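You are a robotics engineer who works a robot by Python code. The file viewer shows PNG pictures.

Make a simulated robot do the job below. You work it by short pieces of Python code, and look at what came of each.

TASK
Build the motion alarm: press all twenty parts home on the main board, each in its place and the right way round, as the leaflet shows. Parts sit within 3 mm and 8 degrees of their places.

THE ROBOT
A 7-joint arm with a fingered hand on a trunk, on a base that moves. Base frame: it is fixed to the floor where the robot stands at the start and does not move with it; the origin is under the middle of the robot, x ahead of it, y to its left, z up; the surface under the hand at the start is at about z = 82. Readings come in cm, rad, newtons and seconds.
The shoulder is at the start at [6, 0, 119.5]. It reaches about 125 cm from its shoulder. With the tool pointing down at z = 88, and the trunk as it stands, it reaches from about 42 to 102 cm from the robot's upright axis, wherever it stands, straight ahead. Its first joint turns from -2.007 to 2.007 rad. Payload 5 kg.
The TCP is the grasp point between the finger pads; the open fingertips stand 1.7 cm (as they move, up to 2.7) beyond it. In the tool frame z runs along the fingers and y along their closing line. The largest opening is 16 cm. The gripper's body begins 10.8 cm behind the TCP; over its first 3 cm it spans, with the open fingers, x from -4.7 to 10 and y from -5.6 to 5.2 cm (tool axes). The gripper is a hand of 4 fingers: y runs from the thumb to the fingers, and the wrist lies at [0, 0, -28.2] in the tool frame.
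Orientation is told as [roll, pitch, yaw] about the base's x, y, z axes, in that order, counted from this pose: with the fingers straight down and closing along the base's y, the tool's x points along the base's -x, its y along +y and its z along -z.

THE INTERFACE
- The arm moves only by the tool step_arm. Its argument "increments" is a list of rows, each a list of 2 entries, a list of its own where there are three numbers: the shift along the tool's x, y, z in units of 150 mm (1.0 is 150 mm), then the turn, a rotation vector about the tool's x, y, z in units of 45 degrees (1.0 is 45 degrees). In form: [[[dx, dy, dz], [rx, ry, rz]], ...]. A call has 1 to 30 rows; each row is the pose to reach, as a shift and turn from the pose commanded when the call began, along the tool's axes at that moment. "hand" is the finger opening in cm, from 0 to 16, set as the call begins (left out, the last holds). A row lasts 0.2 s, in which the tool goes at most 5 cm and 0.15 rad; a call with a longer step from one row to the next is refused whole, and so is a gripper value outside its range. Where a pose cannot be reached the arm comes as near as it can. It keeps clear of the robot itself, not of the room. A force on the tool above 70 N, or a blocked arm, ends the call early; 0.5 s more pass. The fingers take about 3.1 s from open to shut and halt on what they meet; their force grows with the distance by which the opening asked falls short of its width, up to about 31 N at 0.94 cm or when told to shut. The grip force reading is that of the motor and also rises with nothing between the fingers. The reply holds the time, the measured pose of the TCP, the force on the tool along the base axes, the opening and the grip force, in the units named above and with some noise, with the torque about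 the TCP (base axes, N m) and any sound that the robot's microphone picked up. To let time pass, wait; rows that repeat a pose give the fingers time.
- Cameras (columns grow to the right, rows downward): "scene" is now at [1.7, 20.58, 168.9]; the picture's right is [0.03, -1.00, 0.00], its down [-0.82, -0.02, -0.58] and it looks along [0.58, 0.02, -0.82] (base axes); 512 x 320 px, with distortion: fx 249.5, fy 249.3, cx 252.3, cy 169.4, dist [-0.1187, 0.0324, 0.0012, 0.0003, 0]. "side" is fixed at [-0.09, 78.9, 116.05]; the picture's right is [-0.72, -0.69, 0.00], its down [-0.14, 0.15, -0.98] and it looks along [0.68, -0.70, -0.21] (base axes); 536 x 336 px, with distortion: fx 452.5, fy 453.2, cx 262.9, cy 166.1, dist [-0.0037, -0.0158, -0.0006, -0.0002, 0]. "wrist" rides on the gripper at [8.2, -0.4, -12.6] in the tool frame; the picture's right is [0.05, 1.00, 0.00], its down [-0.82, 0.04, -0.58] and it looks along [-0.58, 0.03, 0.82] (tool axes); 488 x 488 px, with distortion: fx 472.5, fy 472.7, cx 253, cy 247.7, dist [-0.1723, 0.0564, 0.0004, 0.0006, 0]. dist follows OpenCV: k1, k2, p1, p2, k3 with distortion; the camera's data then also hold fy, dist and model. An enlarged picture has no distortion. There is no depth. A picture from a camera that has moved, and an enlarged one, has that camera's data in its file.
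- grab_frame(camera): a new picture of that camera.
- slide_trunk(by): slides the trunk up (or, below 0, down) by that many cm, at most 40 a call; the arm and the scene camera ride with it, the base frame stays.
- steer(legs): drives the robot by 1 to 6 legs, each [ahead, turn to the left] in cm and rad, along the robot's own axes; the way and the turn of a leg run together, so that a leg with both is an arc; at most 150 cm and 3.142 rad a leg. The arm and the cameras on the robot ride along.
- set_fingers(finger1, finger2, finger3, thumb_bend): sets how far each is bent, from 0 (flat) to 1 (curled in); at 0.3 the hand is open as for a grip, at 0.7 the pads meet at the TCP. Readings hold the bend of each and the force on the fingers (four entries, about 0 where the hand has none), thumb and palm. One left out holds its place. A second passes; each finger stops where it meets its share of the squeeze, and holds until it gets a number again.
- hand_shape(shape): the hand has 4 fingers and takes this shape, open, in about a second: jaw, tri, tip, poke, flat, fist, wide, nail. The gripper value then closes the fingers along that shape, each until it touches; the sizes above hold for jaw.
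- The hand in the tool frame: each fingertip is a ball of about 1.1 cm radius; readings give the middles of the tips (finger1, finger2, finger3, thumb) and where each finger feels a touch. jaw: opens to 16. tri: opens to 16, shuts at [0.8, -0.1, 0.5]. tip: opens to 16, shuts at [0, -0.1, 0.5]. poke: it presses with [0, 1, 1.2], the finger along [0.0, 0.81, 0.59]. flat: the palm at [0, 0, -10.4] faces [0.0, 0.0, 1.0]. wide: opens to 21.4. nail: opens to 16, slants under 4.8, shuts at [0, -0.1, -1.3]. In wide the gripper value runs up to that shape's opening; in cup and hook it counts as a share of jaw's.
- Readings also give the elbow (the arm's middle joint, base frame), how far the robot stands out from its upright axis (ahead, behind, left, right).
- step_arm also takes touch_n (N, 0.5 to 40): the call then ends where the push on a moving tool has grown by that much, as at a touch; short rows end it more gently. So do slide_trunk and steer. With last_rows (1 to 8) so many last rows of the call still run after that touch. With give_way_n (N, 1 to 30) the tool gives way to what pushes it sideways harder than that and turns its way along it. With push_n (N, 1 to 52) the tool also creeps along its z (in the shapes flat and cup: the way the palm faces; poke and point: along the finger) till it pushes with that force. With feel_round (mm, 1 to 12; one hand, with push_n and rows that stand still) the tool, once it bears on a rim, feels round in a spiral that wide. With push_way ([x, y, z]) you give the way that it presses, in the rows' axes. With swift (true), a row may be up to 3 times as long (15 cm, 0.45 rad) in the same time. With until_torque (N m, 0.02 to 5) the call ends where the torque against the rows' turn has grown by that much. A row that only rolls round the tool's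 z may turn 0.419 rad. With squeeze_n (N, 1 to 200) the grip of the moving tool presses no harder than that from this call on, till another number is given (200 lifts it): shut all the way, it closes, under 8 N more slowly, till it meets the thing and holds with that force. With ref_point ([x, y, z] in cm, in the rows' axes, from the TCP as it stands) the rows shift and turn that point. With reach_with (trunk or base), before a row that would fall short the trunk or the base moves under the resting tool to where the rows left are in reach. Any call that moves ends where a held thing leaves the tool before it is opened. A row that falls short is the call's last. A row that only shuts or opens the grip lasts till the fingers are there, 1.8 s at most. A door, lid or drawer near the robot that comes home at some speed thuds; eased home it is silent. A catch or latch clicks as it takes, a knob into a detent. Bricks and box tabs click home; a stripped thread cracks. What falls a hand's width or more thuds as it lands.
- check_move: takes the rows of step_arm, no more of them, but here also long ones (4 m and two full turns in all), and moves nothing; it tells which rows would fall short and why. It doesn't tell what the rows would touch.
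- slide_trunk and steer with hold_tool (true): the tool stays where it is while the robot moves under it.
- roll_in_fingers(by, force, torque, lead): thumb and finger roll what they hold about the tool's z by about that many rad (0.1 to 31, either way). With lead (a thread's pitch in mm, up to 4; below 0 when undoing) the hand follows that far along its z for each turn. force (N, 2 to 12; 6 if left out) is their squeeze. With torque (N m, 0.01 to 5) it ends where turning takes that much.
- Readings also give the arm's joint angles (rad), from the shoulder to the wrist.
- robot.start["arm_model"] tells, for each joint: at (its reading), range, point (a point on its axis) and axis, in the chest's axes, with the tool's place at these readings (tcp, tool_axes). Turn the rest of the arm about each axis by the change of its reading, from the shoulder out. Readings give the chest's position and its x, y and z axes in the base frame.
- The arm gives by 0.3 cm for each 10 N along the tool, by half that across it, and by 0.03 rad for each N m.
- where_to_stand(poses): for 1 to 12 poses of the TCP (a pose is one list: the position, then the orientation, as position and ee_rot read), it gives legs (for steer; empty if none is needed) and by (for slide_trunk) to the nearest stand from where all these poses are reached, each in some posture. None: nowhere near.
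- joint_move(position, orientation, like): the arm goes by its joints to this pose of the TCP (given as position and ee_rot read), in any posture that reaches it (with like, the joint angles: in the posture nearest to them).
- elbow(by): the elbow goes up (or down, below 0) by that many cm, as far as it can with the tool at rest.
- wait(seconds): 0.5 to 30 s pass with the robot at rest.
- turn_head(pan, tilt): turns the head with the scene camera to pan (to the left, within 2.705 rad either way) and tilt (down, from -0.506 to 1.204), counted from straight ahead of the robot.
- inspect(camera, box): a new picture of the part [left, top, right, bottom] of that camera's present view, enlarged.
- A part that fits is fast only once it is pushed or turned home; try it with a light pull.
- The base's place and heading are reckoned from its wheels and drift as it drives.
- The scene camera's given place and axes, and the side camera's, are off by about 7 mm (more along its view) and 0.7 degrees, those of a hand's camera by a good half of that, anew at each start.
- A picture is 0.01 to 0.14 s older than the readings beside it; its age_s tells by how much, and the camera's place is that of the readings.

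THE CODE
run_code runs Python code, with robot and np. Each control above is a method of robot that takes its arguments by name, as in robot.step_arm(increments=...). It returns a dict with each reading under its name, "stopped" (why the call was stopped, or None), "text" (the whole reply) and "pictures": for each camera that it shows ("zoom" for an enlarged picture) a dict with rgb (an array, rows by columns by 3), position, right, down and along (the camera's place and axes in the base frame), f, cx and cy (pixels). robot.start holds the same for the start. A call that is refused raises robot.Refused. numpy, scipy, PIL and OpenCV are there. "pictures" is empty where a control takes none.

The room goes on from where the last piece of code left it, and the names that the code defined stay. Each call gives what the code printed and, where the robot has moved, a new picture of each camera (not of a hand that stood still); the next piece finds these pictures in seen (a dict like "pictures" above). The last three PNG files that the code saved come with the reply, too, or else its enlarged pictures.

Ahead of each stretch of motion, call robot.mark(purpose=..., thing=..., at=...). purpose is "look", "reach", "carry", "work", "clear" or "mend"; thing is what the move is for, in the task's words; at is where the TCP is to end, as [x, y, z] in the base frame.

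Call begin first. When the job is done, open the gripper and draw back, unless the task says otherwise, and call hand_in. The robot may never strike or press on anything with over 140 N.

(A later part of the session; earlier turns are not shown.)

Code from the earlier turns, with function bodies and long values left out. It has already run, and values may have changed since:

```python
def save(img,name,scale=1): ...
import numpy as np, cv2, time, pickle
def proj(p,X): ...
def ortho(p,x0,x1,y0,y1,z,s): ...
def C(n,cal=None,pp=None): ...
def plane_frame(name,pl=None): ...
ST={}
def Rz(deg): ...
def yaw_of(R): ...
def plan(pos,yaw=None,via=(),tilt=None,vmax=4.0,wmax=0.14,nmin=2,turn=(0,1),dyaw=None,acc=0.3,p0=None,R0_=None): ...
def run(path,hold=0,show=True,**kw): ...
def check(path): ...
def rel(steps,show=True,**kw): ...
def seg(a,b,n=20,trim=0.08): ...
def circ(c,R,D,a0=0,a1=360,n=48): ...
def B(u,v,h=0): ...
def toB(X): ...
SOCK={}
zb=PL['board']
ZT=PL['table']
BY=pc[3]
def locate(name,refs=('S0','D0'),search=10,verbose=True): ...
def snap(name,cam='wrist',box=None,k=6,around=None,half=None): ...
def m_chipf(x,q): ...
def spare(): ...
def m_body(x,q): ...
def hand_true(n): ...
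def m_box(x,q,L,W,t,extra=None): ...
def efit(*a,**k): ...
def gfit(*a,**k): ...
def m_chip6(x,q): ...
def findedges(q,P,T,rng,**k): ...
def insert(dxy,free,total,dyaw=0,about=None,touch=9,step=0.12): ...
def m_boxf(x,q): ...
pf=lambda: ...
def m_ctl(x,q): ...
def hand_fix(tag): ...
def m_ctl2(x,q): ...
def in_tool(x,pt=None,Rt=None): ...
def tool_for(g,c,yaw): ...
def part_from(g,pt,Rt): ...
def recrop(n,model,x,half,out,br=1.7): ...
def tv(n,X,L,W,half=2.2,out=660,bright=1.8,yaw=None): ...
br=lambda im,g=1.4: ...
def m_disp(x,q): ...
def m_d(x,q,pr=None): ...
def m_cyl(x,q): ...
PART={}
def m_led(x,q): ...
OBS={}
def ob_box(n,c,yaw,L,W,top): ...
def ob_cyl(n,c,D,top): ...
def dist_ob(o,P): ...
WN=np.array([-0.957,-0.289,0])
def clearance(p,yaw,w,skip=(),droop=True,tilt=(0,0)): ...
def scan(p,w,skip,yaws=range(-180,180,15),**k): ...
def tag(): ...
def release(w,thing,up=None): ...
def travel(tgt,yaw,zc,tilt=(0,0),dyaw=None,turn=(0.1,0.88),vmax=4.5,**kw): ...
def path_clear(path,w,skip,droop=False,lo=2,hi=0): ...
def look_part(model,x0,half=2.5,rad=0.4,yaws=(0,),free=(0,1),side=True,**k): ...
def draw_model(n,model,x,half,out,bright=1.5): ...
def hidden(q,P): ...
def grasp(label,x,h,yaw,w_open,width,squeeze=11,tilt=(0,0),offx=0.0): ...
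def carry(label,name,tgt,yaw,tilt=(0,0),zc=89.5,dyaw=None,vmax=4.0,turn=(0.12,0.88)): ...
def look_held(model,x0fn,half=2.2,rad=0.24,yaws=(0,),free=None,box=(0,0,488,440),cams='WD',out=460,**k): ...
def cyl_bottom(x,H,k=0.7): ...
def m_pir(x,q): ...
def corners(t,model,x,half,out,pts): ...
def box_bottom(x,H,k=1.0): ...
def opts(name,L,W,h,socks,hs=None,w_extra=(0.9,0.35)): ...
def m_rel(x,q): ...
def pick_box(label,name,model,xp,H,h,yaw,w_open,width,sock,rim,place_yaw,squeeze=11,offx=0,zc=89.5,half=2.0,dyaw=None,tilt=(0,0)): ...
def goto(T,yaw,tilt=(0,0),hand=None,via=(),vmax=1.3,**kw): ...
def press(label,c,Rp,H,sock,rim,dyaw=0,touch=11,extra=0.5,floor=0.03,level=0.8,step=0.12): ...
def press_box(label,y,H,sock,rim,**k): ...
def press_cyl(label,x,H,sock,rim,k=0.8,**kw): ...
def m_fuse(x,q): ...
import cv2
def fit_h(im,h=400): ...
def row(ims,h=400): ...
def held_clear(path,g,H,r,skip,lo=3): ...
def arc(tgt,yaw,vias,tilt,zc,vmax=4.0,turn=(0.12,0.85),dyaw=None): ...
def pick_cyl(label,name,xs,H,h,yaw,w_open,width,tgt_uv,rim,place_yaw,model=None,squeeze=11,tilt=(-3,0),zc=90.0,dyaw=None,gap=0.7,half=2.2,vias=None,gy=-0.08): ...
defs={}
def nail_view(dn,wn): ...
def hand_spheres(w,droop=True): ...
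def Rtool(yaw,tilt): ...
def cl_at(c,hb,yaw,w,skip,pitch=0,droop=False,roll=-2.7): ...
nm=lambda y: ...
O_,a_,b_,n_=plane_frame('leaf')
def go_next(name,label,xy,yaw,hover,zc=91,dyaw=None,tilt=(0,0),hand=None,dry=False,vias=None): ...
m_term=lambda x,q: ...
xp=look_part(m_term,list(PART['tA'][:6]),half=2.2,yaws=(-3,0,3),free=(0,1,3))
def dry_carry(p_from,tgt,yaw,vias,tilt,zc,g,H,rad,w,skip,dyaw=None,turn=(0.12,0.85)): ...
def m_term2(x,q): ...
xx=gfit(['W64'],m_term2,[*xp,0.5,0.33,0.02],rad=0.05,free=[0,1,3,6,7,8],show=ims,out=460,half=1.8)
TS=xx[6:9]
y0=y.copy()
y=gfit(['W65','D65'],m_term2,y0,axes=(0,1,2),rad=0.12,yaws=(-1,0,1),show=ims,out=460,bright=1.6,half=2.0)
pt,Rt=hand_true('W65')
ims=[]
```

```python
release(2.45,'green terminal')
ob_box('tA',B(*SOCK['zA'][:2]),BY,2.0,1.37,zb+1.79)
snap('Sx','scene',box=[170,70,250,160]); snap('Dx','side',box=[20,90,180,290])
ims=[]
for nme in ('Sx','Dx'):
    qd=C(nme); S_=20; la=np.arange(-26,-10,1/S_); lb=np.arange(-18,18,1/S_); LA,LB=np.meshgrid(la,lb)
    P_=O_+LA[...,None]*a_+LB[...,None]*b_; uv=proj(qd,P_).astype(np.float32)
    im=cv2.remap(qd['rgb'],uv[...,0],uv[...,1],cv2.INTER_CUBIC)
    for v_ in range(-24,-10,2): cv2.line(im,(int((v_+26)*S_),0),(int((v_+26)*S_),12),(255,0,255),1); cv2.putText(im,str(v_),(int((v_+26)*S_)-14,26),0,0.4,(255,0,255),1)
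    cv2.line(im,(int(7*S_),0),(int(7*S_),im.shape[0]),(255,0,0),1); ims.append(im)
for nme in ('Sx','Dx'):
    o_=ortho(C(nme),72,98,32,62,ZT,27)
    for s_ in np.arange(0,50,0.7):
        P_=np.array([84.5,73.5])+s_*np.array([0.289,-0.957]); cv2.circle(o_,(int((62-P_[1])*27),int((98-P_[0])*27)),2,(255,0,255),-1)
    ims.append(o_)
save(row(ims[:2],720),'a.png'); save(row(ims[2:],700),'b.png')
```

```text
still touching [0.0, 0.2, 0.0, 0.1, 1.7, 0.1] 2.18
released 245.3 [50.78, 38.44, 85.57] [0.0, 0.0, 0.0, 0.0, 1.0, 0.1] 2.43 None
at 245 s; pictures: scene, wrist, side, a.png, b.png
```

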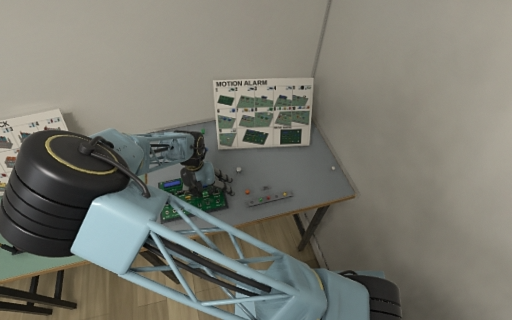

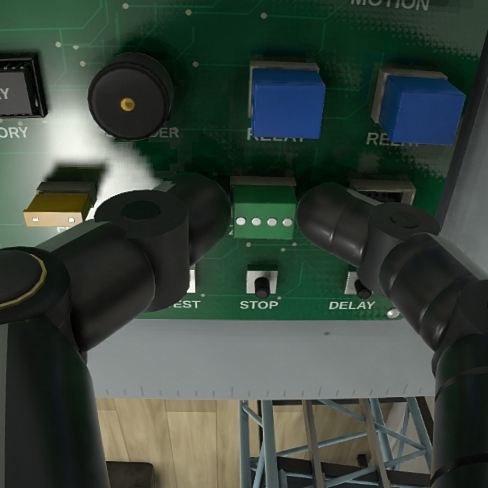

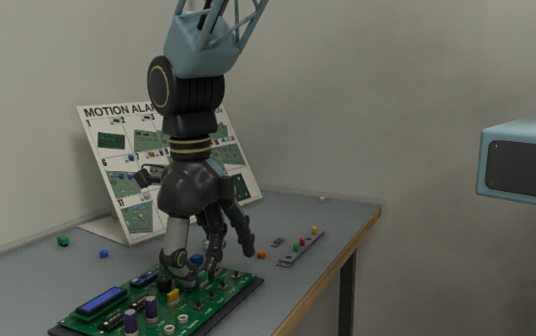

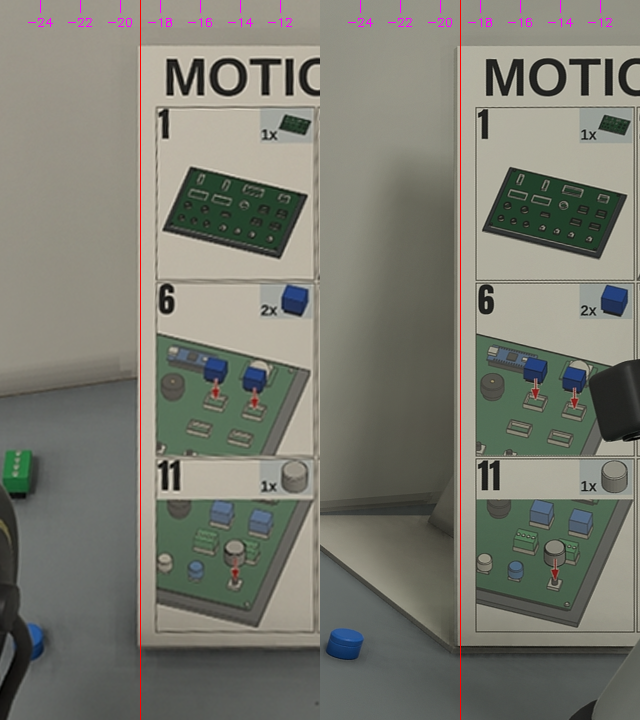

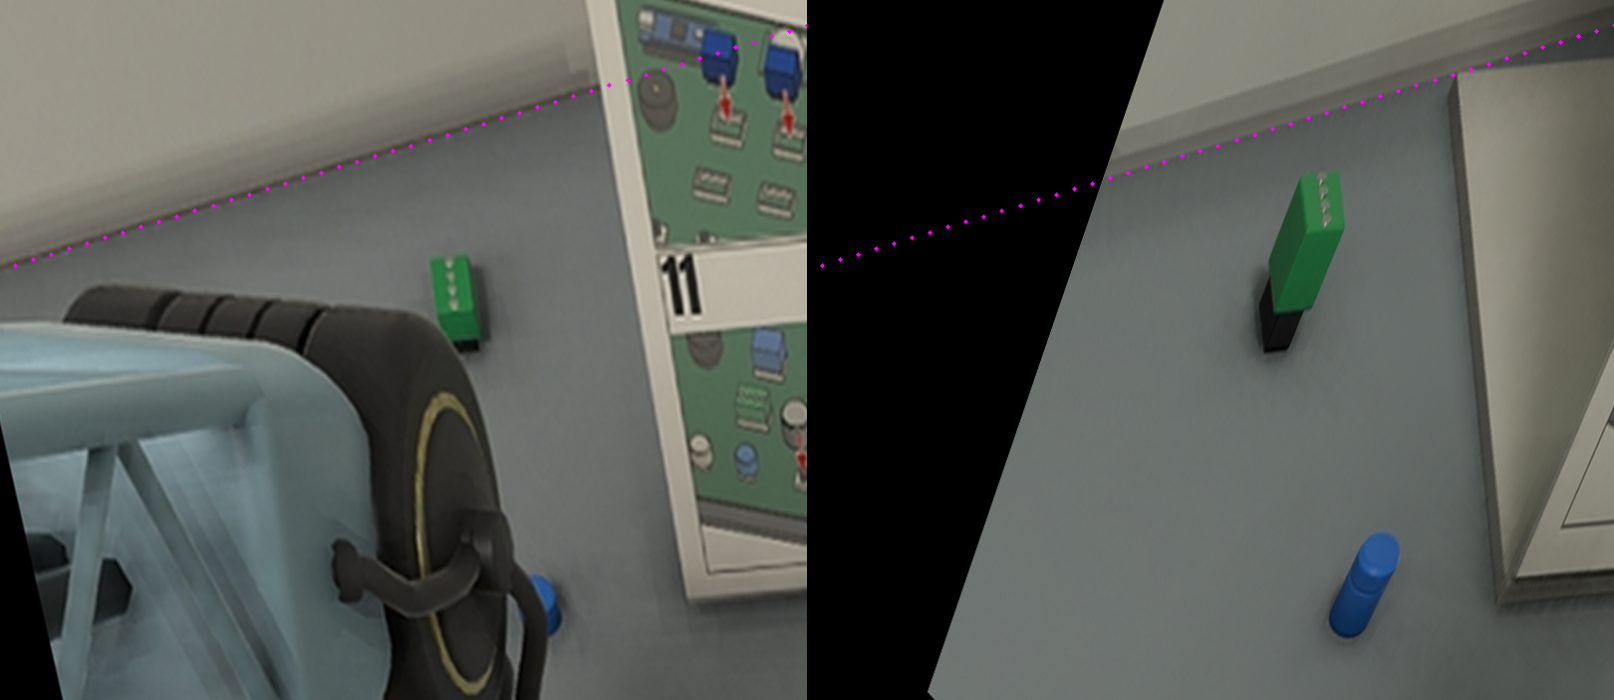

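```python
def clear_R(p,R,w,skip=(),droop=False,full=False):
    S=hand_spheres(w,droop); P=np.asarray(p)+np.array([s[:3] for s in S])@R.T; r=np.array([s[3] for s in S])
    ds={k:dist_ob(o,P)-r for k,o in OBS.items() if k not in skip}
    ds['rightwall']=(P-[65,-18.8,0])@np.array([-0.289,0.957,0])-r
    ds['backwall']=(P-[84.5,73.5,0])@WN-r
    O,a,b,n=plane_frame('leaf'); l=P-O; la_,lb_,ln_=l@a,l@b,l@n
    eb=np.maximum(np.maximum(-15.8-lb_,lb_-14.6),0)
    sheet=np.sqrt(np.maximum(abs(la_-1.5)-20.7,0)**2+eb**2+np.maximum(np.maximum(ln_,-0.8-ln_),0)**2)
    behind=np.sqrt(np.maximum(abs(la_-1.5)-18,0)**2+eb**2+np.maximum(ln_,0)**2)
    ds['leaflet']=np.minimum(sheet,behind)-r
    out=[]
    for k,d in ds.items():
        if k in('board','mat'): d=np.where([s[4] in 'ft' for s in S],d+0.35,d)
        i=d.argmin(); out.append((round(float(d[i]),2),k+'/'+S[i][4]))
    out.sort(); return out[:4] if full else out[0]
def clearance(p,yaw,w,skip=(),droop=True,tilt=(0,0)): return clear_R(p,Rtool(yaw,tilt),w,skip,droop)
def path_clear(path,w,skip,droop=False,lo=2,hi=0):
    return min([(clear_R(p,R,w,skip,droop),i) for i,(p,R) in enumerate(path)][lo:len(path)-hi])
for tl_ in ((-2.7,0),(-2.7,-4),(-2.7,-8),(-2.7,-12),(-1,-8)):
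    for yw in (6,9):
        R_=Rtool(yw,tl_); p_=np.array([*PART['tB'][:2],ZT+1.86])-R_@[0,0,0.5]
        print(tl_,yw,clear_R(p_,R_,2.1,['tB'],False,True)[:3],clear_R(p_+[0,0,2.5],R_,2.1,['tB'],False,True)[:2])
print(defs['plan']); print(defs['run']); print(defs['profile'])
```

```text
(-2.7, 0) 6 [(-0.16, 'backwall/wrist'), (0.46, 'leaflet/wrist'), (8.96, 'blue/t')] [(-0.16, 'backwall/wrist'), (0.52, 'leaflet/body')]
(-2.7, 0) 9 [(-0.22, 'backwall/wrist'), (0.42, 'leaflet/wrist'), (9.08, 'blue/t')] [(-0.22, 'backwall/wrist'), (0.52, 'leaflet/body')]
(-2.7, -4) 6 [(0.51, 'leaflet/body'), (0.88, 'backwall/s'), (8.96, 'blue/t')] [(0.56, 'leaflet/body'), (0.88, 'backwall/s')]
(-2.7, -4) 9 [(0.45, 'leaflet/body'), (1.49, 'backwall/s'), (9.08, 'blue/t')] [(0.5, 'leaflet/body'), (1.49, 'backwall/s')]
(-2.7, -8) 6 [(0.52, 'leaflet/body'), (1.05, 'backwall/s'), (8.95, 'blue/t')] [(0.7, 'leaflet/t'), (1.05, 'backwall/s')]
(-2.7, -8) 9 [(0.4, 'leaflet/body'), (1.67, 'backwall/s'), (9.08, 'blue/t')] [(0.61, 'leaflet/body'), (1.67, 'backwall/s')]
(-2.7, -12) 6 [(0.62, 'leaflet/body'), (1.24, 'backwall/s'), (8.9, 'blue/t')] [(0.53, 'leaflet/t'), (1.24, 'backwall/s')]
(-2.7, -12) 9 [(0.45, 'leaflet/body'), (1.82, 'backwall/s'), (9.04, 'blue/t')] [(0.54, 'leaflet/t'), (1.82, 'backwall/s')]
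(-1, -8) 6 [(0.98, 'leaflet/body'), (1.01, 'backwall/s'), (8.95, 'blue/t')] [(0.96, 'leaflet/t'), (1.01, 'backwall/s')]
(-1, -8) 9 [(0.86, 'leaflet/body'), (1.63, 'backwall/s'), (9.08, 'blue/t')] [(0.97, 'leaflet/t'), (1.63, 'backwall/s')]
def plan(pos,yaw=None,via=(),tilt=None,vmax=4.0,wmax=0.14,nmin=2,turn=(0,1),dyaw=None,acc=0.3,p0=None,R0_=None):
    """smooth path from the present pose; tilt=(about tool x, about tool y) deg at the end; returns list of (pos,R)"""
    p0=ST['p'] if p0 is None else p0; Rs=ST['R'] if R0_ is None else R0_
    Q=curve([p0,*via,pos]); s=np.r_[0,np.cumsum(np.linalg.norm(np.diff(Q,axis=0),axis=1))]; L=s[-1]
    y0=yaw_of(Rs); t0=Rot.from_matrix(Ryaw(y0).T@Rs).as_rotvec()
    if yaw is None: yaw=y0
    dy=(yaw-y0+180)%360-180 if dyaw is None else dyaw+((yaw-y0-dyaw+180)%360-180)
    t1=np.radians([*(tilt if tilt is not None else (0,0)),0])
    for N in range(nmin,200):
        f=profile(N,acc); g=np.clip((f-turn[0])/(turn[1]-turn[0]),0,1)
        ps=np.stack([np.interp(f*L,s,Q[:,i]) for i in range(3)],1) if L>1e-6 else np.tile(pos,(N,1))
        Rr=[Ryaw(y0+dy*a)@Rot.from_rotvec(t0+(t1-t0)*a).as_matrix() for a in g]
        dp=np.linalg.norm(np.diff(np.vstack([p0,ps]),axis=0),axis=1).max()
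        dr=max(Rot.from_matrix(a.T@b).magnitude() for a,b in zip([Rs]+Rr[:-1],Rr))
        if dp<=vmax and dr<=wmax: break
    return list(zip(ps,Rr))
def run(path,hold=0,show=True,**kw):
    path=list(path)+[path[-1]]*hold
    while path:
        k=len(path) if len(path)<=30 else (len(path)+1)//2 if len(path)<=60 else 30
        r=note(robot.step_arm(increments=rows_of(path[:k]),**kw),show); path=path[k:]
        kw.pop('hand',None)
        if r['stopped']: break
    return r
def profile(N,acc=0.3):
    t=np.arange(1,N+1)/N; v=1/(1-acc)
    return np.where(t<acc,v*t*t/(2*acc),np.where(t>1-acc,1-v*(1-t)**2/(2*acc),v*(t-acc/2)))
at 245 s; pictures: none, as the robot has not moved
```

```python
TL=(-2.2,-6); R_=Rtool(7,TL); offB=np.array([-0.12,-0.22,0])
tgt=np.array([*PART['tB'][:2],ZT+4.2])+offB-R_@[0,0,0.5]+np.array([0,0.2,0])
p0=ST['p']
pa=plan(tgt,7,via=[[p0[0],p0[1],90.5],[68,49,91],[82,46.3,88.6]],tilt=TL,dyaw=170,turn=(0.03,0.85),vmax=4.5,wmax=0.147,acc=0.15)
print(len(pa))
for i,(p_,Rr_) in enumerate(pa): print(i,(p_).round(1),round(yaw_of(Rr_)),clear_R(p_,Rr_,2.45,['tB']))
print(check(pa))
```

```text
30
0 [50.8 38.4 85.7] -163 (0.0, 'tA/t')
1 [50.8 38.5 86.3] -163 (0.04, 'tA/t')
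2 [51.  38.6 87.1] -162 (0.47, 'tA/t')
3 [51.6 38.9 88.2] -155 (1.33, 'tA/t')
4 [52.6 39.6 89.1] -147 (1.62, 'relA/f')
5 [53.9 40.3 89.8] -139 (2.17, 'relA/f')
6 [55.2 41.1 90.2] -131 (2.71, 'snd/t')
7 [56.5 41.9 90.5] -123 (2.98, 'snd/t')
8 [57.8 42.8 90.7] -115 (3.24, 'snd/t')
9 [59.2 43.6 90.7] -107 (3.79, 'snd/t')
10 [60.6 44.4 90.8] -98 (4.17, 'ctrl/t')
11 [62.  45.2 90.8] -90 (4.22, 'ctrl/t')
12 [63.4 45.9 90.8] -82 (4.64, 'ctrl/t')
13 [64.9 46.5 90.8] -74 (5.45, 'ctrl/t')
14 [66.4 47.  90.7] -66 (6.53, 'ctrl/t')
15 [67.9 47.4 90.6] -58 (7.73, 'ctrl/t')
16 [69.4 47.7 90.5] -50 (8.26, 'backwall/s')
17 [71.  47.9 90.4] -41 (7.17, 'backwall/s')
18 [72.6 47.9 90.2] -33 (6.36, 'backwall/s')
19 [74.2 47.8 89.9] -25 (5.65, 'blue/t')
20 [75.7 47.5 89.7] -17 (4.98, 'blue/t')
21 [77.2 47.2 89.4] -9 (4.83, 'blue/t')
22 [78.8 46.8 89.1] -1 (3.48, 'leaflet/t')
23 [80.3 46.5 88.7] 7 (2.02, 'leaflet/t')
24 [81.7 46.1 88.3] 7 (1.38, 'leaflet/t')
25 [83.2 45.6 87.8] 7 (1.14, 'leaflet/t')
26 [84.3 45.2 87.4] 7 (0.96, 'leaflet/t')
27 [85.  44.9 87.1] 7 (0.78, 'leaflet/t')
28 [85.5 44.7 86.9] 7 (0.69, 'leaflet/t')
29 [85.6 44.7 86.8] 7 (0.64, 'leaflet/t')
every row is in reach
fingertips at the last pose, as now bent (base frame): [[81.4, 54.8, 86.8], [85.4, 47.0, 86.3], [87.4, 55.1, 87.3], [86.0, 42.6, 86.4]]
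None
at 245 s; pictures: scene, wrist, side
```

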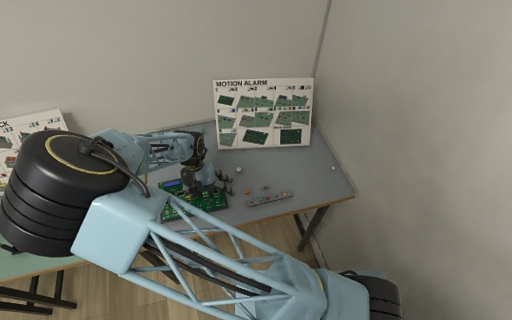

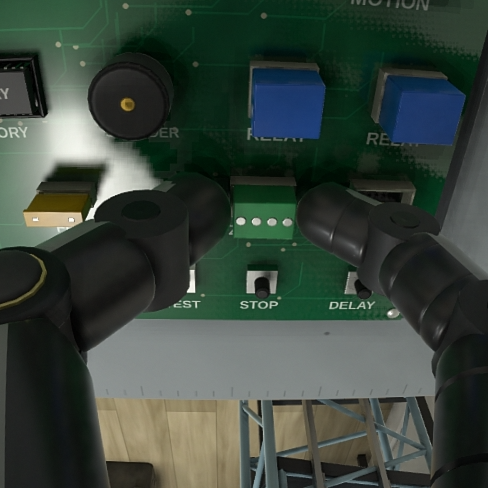

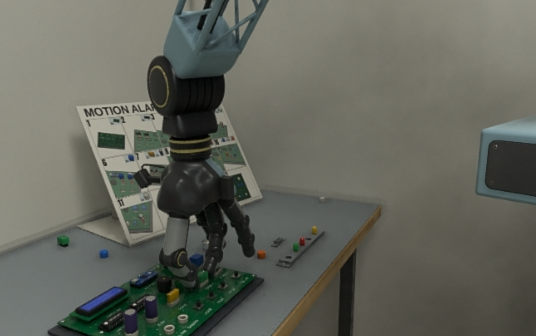

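```python
tgt=tgt+np.array([-0.1,0.6,0])
pa=plan(tgt,7,via=[[p0[0],p0[1],90.5],[68,49,91],[82,46.8,88.6]],tilt=TL,dyaw=170,turn=(0.03,0.85),vmax=4.5,wmax=0.147,acc=0.15)
print(len(pa),path_clear(pa,2.45,['tB'],lo=3))
robot.mark(purpose='reach',thing='green terminal',at=tgt.tolist())
r=run(pa)
xp=look_part(m_term2,[*(PART['tB'][:3]+offB),*PART['tB'][3:6]],half=2.2,yaws=(-3,0,3),free=(0,1,3))
snap('Dx','side',box=[20,60,200,290]); save(C('Dx')['rgb'],'b.png')
```

```text
30 ((1.2, 'backwall/s'), 29)
t 251.5 p [85.67, 45.46, 86.82] rpy [ 2.46 -5.9   6.88] F [-0.2, 0.1, -0.2] T [-0.01, 0.02, 0.0] w 2.44 g 0.0 ff [0.0, 0.1, 0.1, 0.1, 0.1, 0.1] tips [0.03, 2.2, 0.69] [0.03, -2.5, 0.34] stop None {"joints allow a turn about the tool's z of": [4.538, -2.094]}
fit [85.91  44.66  83.851  6.277  0.     0.   ] inliers [0.87]
in tool [ 0.16 -0.95  2.93] vs map [0.25 0.16 0.  ]
at 252 s; pictures: scene, wrist, side, a.png, b.png
```

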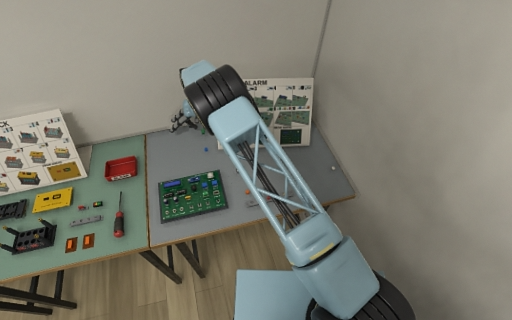

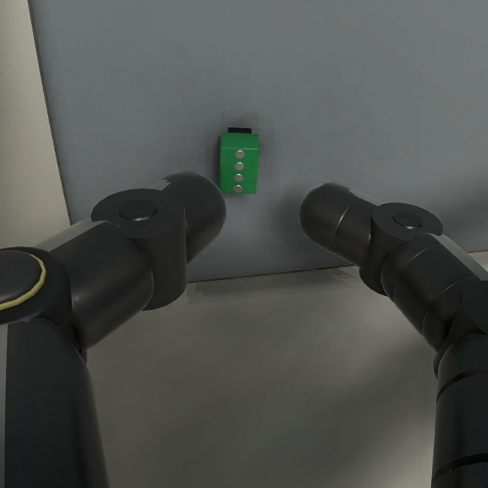

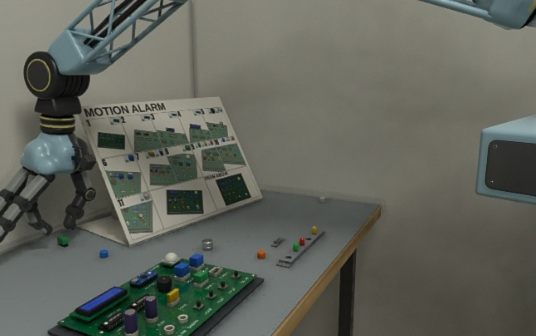

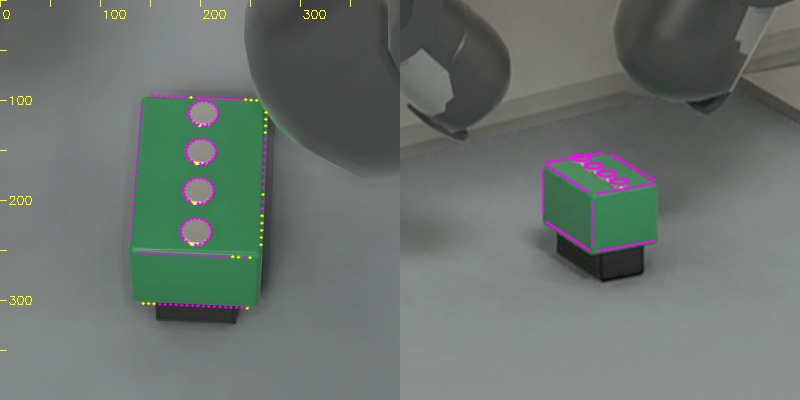

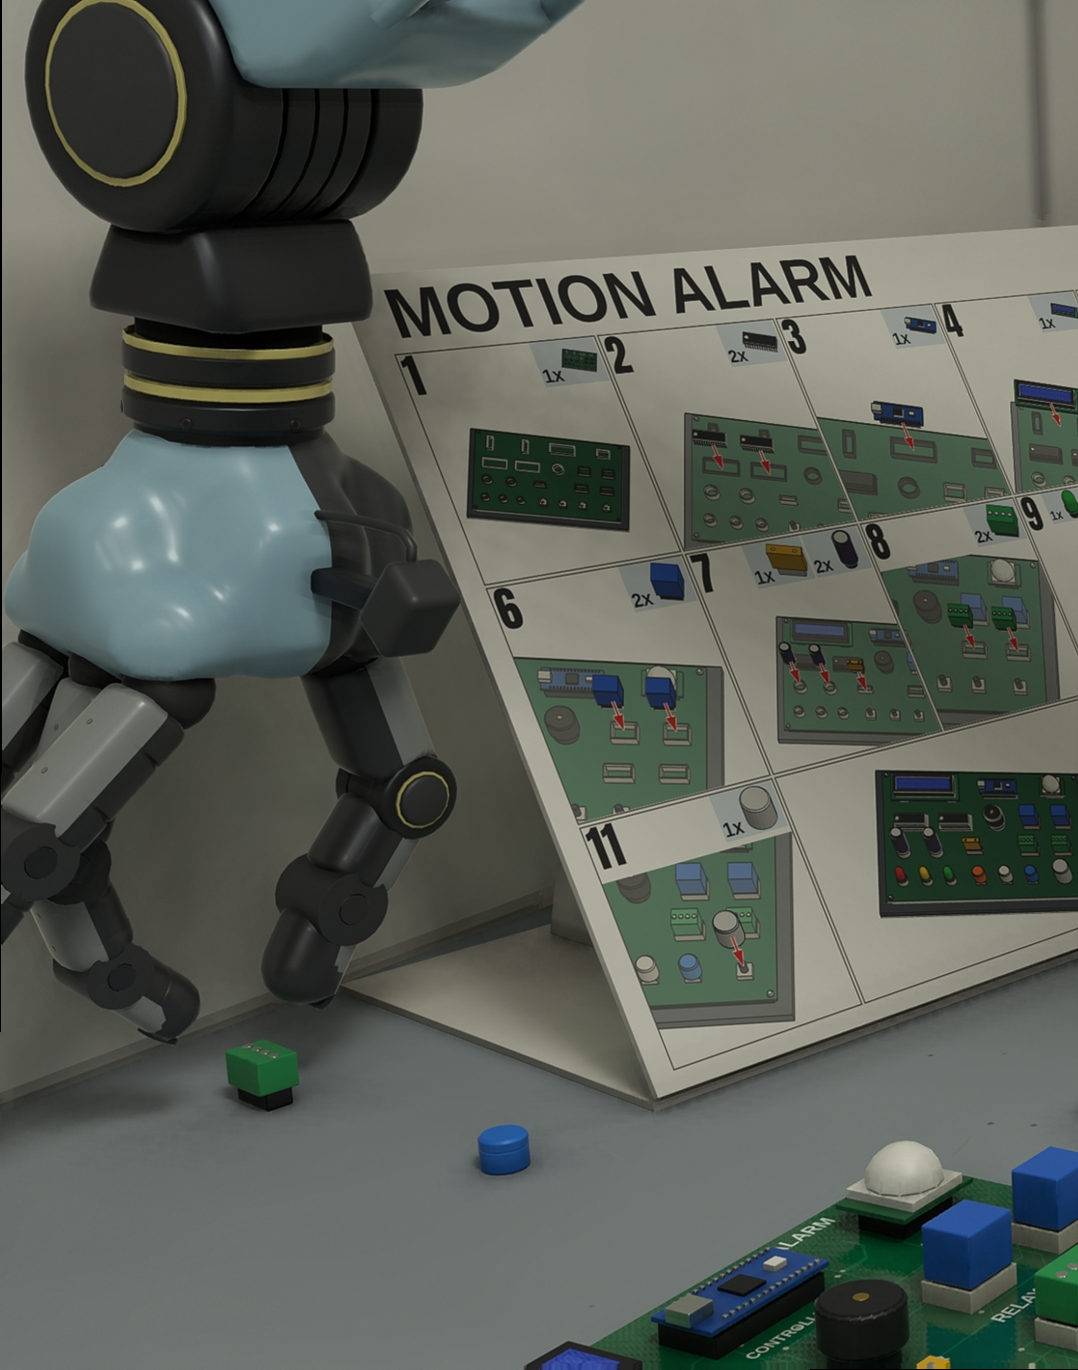

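```python
ims=[]; xz=gfit(['W66'],m_term2,xp,rad=0.05,free=[0,1,2,3],show=ims,out=400,half=2); print('z free',(xz[:3]-xp[:3]).round(3))
tips=np.array(ST['r']['fingertips']); qd=C('D66'); print(tips)
def ball_overlay(n,p,R,tips,S_=2):
    qd=C(n); im=np.clip(cv2.resize(qd['rgb'],None,fx=S_,fy=S_,interpolation=cv2.INTER_CUBIC)*1.5,0,255).astype(np.uint8)
    for tp,r_ in ((tips[1],1.1),(tips[3],1.3)):
        X=p+R@tp; uv=(proj(qd,X)+0.5)*S_-0.5; rr=qd['f']*r_/np.linalg.norm(X-qd['position'])*S_
        for a in np.radians(np.arange(0,360,6)): cv2.circle(im,(int(uv[0]+rr*np.cos(a)),int(uv[1]+rr*np.sin(a))),1,(255,255,0),-1)
    return im
snap('D67','side',around=ST['p']-[0,0,1],half=4.5)
err=PART['tB'][:3]-xp[:3]; print('implied tcp err',err.round(2))
save(ball_overlay('D67',ST['p']+err,ST['R'],tips),'a.png')
```

```text
fit [86.015 44.677 83.681  6.299  0.     0.   ] inliers [0.8]
z free [ 0.105  0.017 -0.17 ]
[[ 2.99 12.51 -1.48]
 [ 0.03  2.2   0.69]
 [-2.99 12.19 -1.19]
 [ 0.03 -2.5   0.34]]
implied tcp err [-0.13  0.06  0.  ]
at 252 s; pictures: a.png
```

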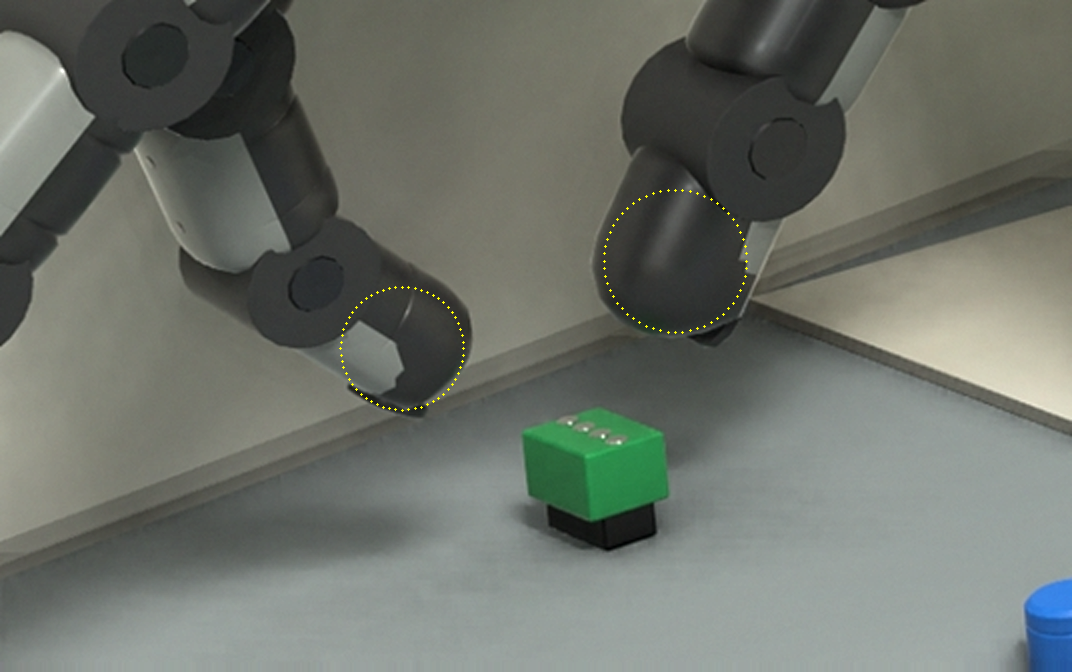

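```python
R_=Rtool(6.5,(-2.7,-6)); T=np.array([xp[0]+0.03,xp[1],xp[2]+0.02])-R_@[0,-0.06,0.5]
robot.mark(purpose='reach',thing='green terminal',at=T.tolist())
r=goto(T,6.5,tilt=(-2.7,-6),via=[[T[0],T[1]+0.05,T[2]+1.3]],touch_n=4)
print('err',(ST['p']-T).round(2))
if not r['stopped'] and abs(ST['p'][2]-T[2])<0.13:
    r=rel([[0,0,0]],hand=0,squeeze_n=10.5)
    print('part in tool',in_tool(xp)[0].round(2))
```

```text
t 253.1 p [85.72, 44.7, 84.25] rpy [ 2.29 -5.9   6.36] F [-0.5, -0.1, 0.5] T [-0.01, -0.03, 0.01] w 2.44 g 0.1 ff [0.0, 0.1, 0.1, 0.0, 0.0, 0.1] tips [0.03, 2.2, 0.69] [0.03, -2.5, 0.34] stop None {"joints allow a turn about the tool's z of": [4.712, -2.094]}
err [-0.16  0.01 -0.12]
t 254.6 p [85.74, 44.69, 84.26] rpy [ 2.29 -6.02  6.36] F [0.7, -1.5, 0.3] T [0.0, 0.0, 0.0] w 1.21 g 10.9 ff [0.0, 8.8, 0.1, 0.0, 8.8, 0.1] tips [-0.06, 1.45, 0.49] [-0.01, -1.66, 0.32] stop None {'mean force': [0.04, -0.16, 0.32], 'touch': [None, [-0.02, 0.68, 0.57], None, [-0.02, -0.66, 0.4]], "joints allow a turn about the tool's z of": [4.712, -2.094]}
part in tool [-0.12 -0.07  0.42]
at 255 s; pictures: scene, wrist, side
```

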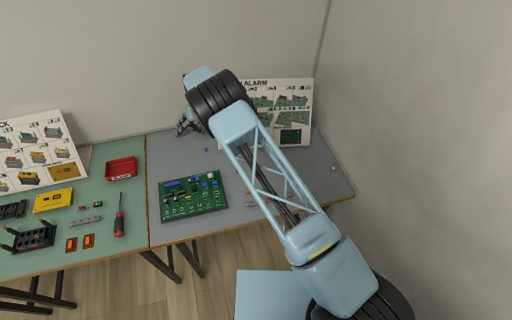

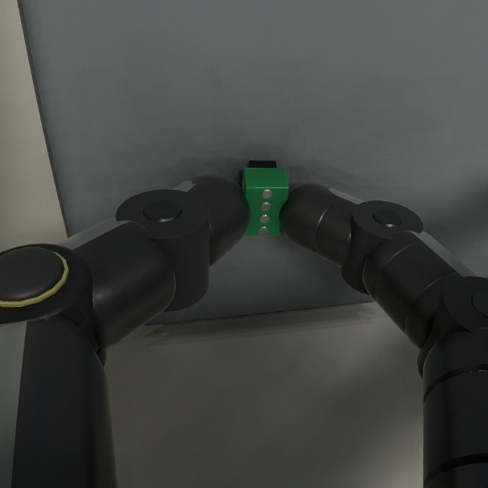

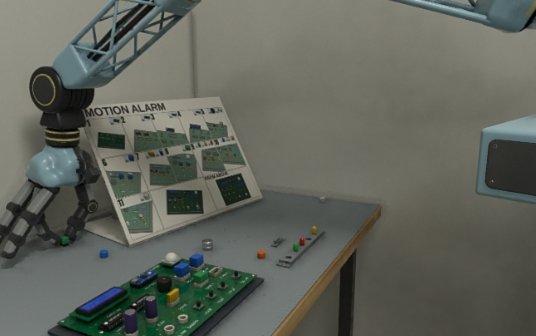

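```python
G=in_tool(xp); Rp=Rz(yaw_of(ST['R'])); G=(np.array([G[0][0],-0.03,0.48]),ST['R'].T@Rp)
tgt,yw,tl=tool_for(G,B(*SOCK['zB'][:2],0.57+1.76+0.65),BY); tgt=tgt-np.array([0.05,0.15,0]); print(yw,tl)
p0=ST['p']
pa=plan(tgt,yw,via=[[p0[0]-0.5,p0[1]+0.8,87.5],[76,46.5,89.5],[60,39,90.5],[tgt[0],tgt[1],90.3]],tilt=tl,turn=(0.25,0.9),vmax=4.0,wmax=0.145,acc=0.22)
print(len(pa),held_clear(pa,G[0],1.76,1.1,['tB','s_zB','board','mat'],lo=1))
for i,(p_,Rr_) in enumerate(pa): print(i,(p_).round(1),round(yaw_of(Rr_)),clear_R(p_,Rr_,1.15,['tB'],True))
Rr_=pa[-1][1]
for dz in (0.6,0.8,0.9,1.0): print(dz,clear_R(tgt+[0.05,0.15,-dz],Rr_,0.95,['tB','s_zB'],True,True))
```

```text
-73.14833999863626 [-2.28972506 -6.01525439]
19 (1.29, 'relB', 15)
0 [85.7 44.8 84.6] 6 (0.69, 'leaflet/body')
1 [85.4 45.  85.5] 6 (0.99, 'leaflet/body')
2 [84.4 45.4 86.7] 6 (1.72, 'leaflet/body')
3 [82.5 45.7 87.9] 6 (1.71, 'leaflet/t')
4 [80.  46.  88.6] 6 (2.35, 'leaflet/t')
5 [77.3 45.9 89.1] 5 (3.86, 'leaflet/t')
6 [74.7 45.3 89.4] -4 (4.35, 'blue/t')
7 [72.1 44.5 89.7] -12 (5.21, 'blue/t')
8 [69.6 43.5 89.9] -20 (6.94, 'blue/f')
9 [67.1 42.3 90.1] -28 (6.08, 'pir2/t')
10 [64.6 41.2 90.2] -37 (3.9, 'pir2/t')
11 [62.2 40.  90.3] -45 (2.69, 'pir2/t')
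12 [59.8 38.8 90.4] -53 (2.82, 'pir2/t')
13 [57.3 37.5 90.4] -61 (2.57, 'relB/t')
14 [55.  36.3 90.3] -70 (2.68, 'relB/f')
15 [53.1 35.2 89.6] -73 (1.99, 'relB/f')
16 [52.2 34.7 88.4] -73 (1.27, 'relB/f')
17 [52.  34.6 87.5] -73 (0.68, 'relB/f')
18 [52.  34.6 87.1] -73 (0.51, 'relB/f')
0.6 [(0.11, 'relB/f'), (0.6, 'pir2/s'), (0.64, 'pir/s'), (0.64, 'pir3/s')]
0.8 [(-0.04, 'relB/f'), (0.46, 'pir/s'), (0.49, 'pir3/s'), (0.55, 'pir2/s')]
0.9 [(-0.11, 'relB/f'), (0.38, 'pir/s'), (0.43, 'pir3/s'), (0.53, 'pir2/s')]
1.0 [(-0.18, 'relB/f'), (0.29, 'pir/s'), (0.37, 'pir3/s'), (0.52, 'pir2/s')]
at 255 s; pictures: none, as the robot has not moved
```

```python
robot.mark(purpose='carry',thing='green terminal',at=tgt.tolist()); r=run(pa,hold=1)
if not r['stopped']:
    y=look_held(m_term2,lambda pt,Rt:part_from(G,pt,Rt),yaws=(-4,-2,0,2,4),half=2.0,rad=0.16); print('yaw off',(y[3]-BY+45)%90-45,'want',SOCK['zB'])
```

```text
t 258.8 p [52.16, 34.43, 87.15] rpy [  2.29  -6.13 -73.34] F [0.7, 0.2, -0.9] T [0.01, 0.02, 0.03] w 1.21 g 10.6 ff [0.0, 8.8, 0.0, 0.0, 8.8, 0.0] tips [-0.06, 1.45, 0.49] [-0.01, -1.66, 0.32] stop None {'touch': [None, [0.0, 0.68, 0.52], None, [0.0, -0.65, 0.44]], "joints allow a turn about the tool's z of": [3.665, -4.363]}
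located W67 460 rms 0.0074 span [ 7.6 13.3] [-0.0178 -0.2125 -0.1297  0.0024  0.0015 -0.0007]
Traceback (most recent call last):
  File "code81", line 40, in look_held
    x=gfit([c+t for c in cams],model,x0fn(pt,Rt),axes=(0,1,2) if len(cams)>1 else (0,1),rad=rad,yaws=yaws,free=free,show=ims,out=out,bright=1.6,half=half,**k)
  File "code47", line 16, in gfit
    def gfit(*a,**k): VIS.clear(); return _gfit(*a,**k)
                                          ~~~~~^^^^^^^^
  File "code35", line 34, in gfit
    return efit(cams,model,best[1],**kw)
  File "code47", line 14, in efit
    def efit(*a,**k): VIS.clear(); return _efit(*a,**k)
                                          ~~~~~^^^^^^^^
ValueError: operands could not be broadcast together with shapes (200,2) (180,2)
at 259 s; pictures: scene, wrist, side, 2421_zoom.png, 2422_zoom.png, 2424_zoom.png
```

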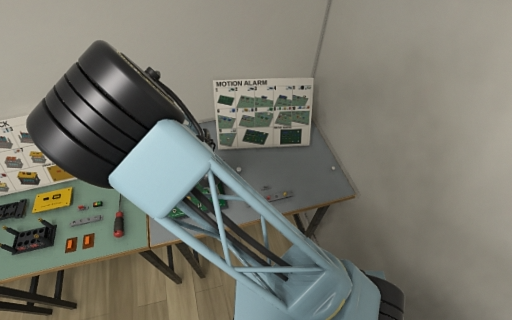

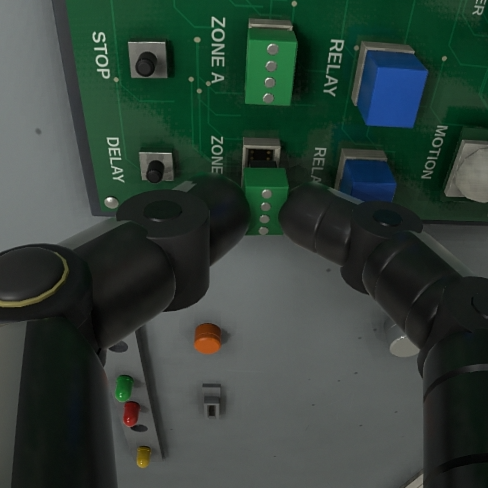

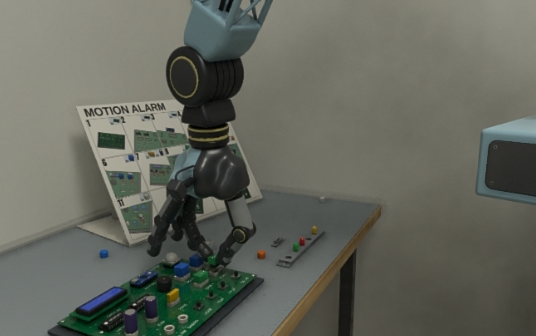

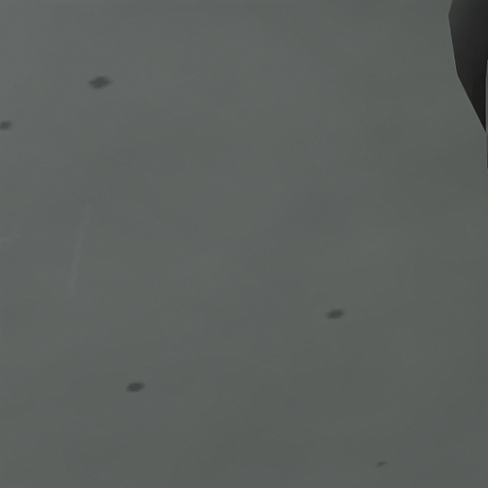

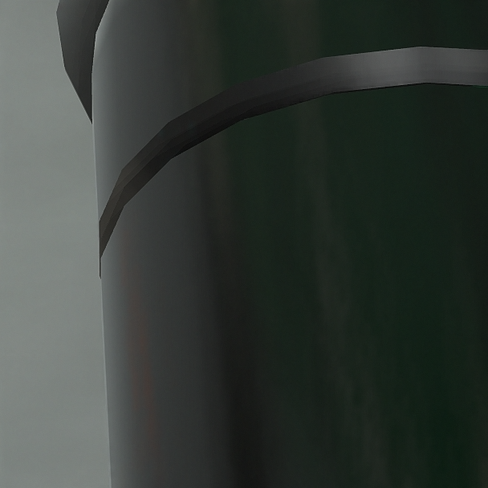

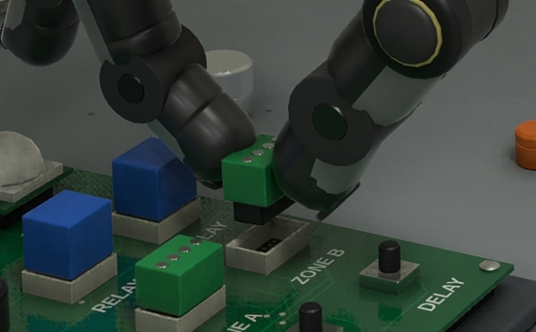

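```python
def m_term3(x,q):
    sp,dd,hh=TS
    def ex(c,R):
        o=[circ(c+R[:,0]*sp*k+R[:,2]*hh,R,dd,0,360,20) for k in (-1.5,-0.5,0.5,1.5)]
        for s in (1,-1):
            P=c-R[:,0]*1.0+R[:,1]*s*0.6825; o.append(seg(P-R[:,2]*0.1,P-R[:,2]*1.05,10))
        return o
    return m_box(x,q,2.0,1.365,1.12,ex)
pt,Rt=hand_true('W67'); ims=[]
y=gfit(['W67','D67'],m_term3,part_from(G,pt,Rt),axes=(0,1,2),rad=0.16,yaws=(-2,0,2),show=ims,out=460,bright=1.6,half=2.0)
print(toB(y[:3]).round(3),((y[:3]-pt)@Rt).round(2),'yaw off',(y[3]-BY+45)%90-45,'tcp err',(pt-ST['p']).round(2))
mm=lambda x,q: m_box(x,q,x[6],x[7],x[8])
xr=gfit(['W67','D67'],mm,[*B(6.19,2.23,2.13),BY,0,0,1.9,1.55,1.5],axes=(0,1,2),rad=0.1,free=[0,1,2,3,6,7,8],show=ims,out=460,bright=1.6,half=2.0); print(toB(xr[:3]).round(3))
tips=np.array(ST['r']['fingertips']); print('finger',toB(pt+Rt@tips[1]).round(2),'thumb',toB(pt+Rt@tips[3]).round(2))
save(row(ims,460),'a.png')
```

```text
fit [ 52.087  34.663  86.681 -73.322  -3.283   0.402] inliers [0.71, 0.54]
[ 9.936 -1.529  2.995] [ 0.01 -0.01  0.4 ] yaw off -0.17351009097450287 tcp err [-0.09  0.26 -0.07]
fit [ 54.591  39.336  85.789 -73.076   0.      0.      1.892   1.535   1.486] inliers [0.99, 0.68]
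[6.189 2.223 2.103]
finger [10.01 -0.07  2.97] thumb [ 9.95 -3.18  3.01]
at 259 s; pictures: a.png
```

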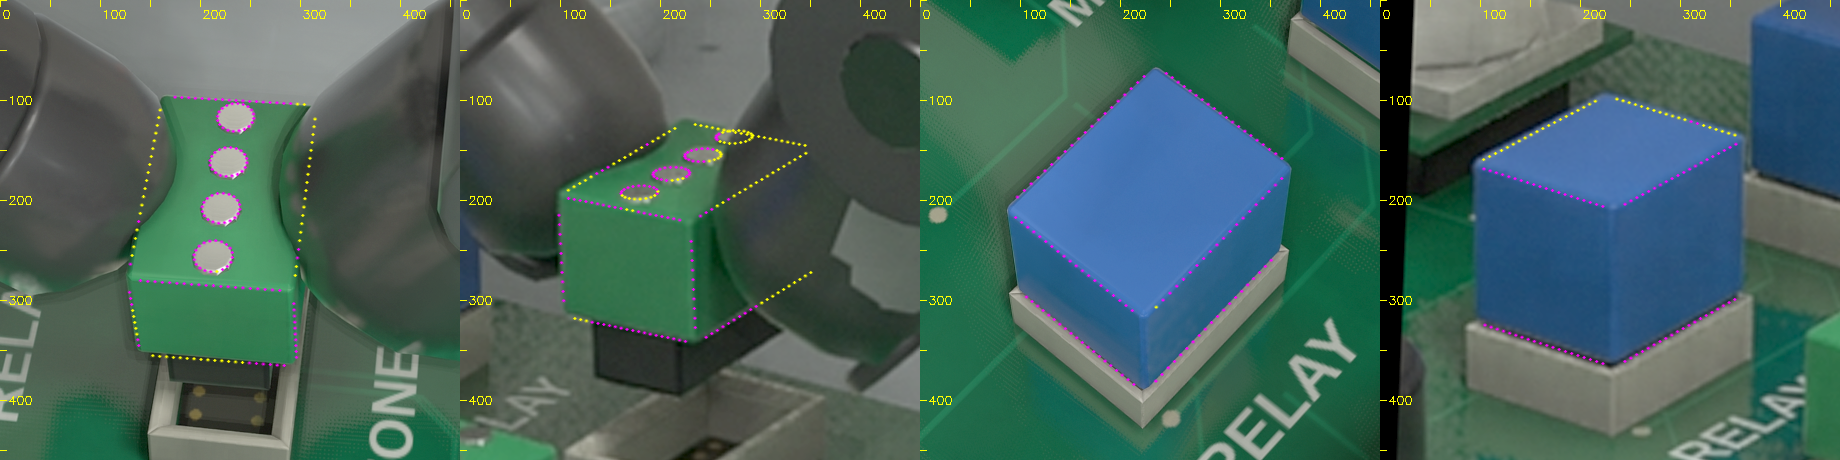

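```python
r=press_box('green terminal',y,1.76,SOCK['zB'][:2],0.57,touch=10.5,extra=0.45,level=1.25)
t=tag(); snap('D'+t,'side',around=B(*SOCK['zB'][:2],1.5),half=4); save(C('D'+t)['rgb'],'a.png')
```

```text
shift [ 0.06 -0.04] level [ 0.7 -4.1] free 0.52 to seat 1.21
t 261.6 p [51.86, 34.49, 85.77] rpy [  7.05  -6.47 -73.4 ] F [-2.0, -1.6, 8.7] T [0.08, -0.19, 0.02] w 1.3 g 10.6 ff [0.1, 18.6, 0.0, 0.0, 10.9, 0.0] tips [-0.06, 1.45, 0.49] [0.01, -1.68, 0.39] stop None {'touch': [None, [-0.01, 1.57, 0.44], None, [0.01, -0.69, 0.47]], "joints allow a turn about the tool's z of": [3.665, -4.538]}
sank 1.38 heard None
at 262 s; pictures: scene, wrist, side, a.png
```

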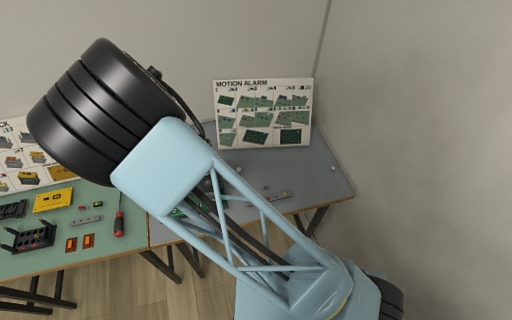

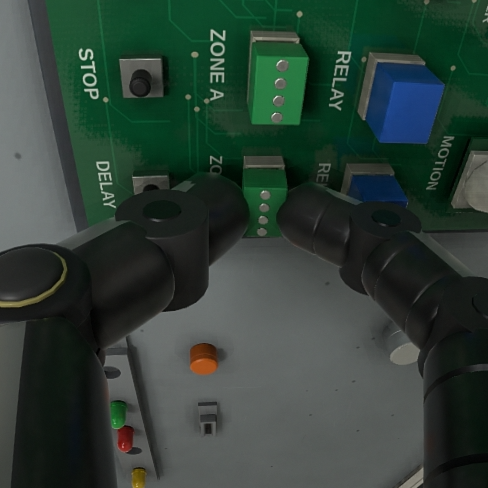

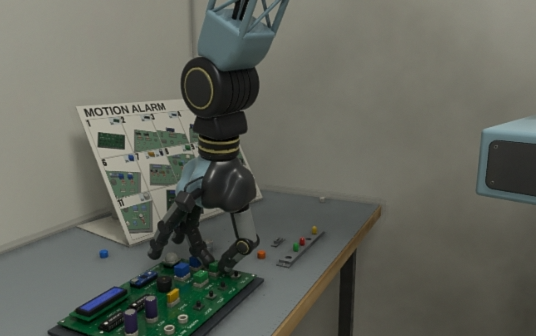

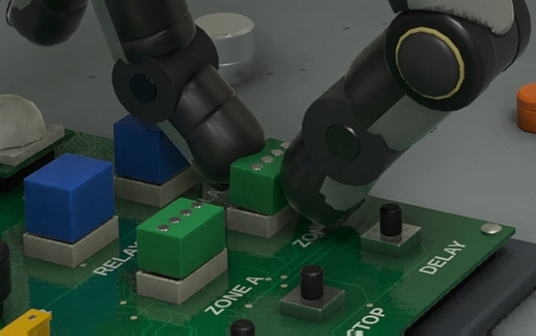

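```python
t=tag(); snap('W'+t,box=[0,0,488,300]); snap('D'+t,'side',around=B(*SOCK['zB'][:2],1.5),half=5); locate('W'+t); pt,Rt=hand_true('W'+t); ims=[]
for s_ in ('zB','zA'):
    yy=gfit(['W'+t,'D'+t],m_term3,[*B(*SOCK[s_][:2],1.8),BY,0,0],axes=(0,1,2),rad=0.12,show=ims,out=420,bright=1.6,half=2.0); print(s_,toB(yy[:3]).round(3))
    if s_=='zB': y=yy
tips=np.array(ST['r']['fingertips']); print('finger',toB(pt+Rt@tips[1]).round(2),'thumb',toB(pt+Rt@tips[3]).round(2),'tcp err',(pt-ST['p']).round(2))
save(row(ims,420),'a.png'); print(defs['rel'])
```

```text
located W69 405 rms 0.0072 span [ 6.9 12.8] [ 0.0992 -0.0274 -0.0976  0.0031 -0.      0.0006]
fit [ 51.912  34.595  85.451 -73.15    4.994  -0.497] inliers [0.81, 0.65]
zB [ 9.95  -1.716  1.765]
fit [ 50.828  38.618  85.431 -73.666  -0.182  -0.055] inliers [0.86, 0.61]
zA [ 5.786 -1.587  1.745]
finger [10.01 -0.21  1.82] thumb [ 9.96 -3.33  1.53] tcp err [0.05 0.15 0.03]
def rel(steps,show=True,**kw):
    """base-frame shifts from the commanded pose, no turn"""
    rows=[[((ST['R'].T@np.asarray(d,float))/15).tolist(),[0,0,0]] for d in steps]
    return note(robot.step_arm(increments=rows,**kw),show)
at 262 s; pictures: a.png
```

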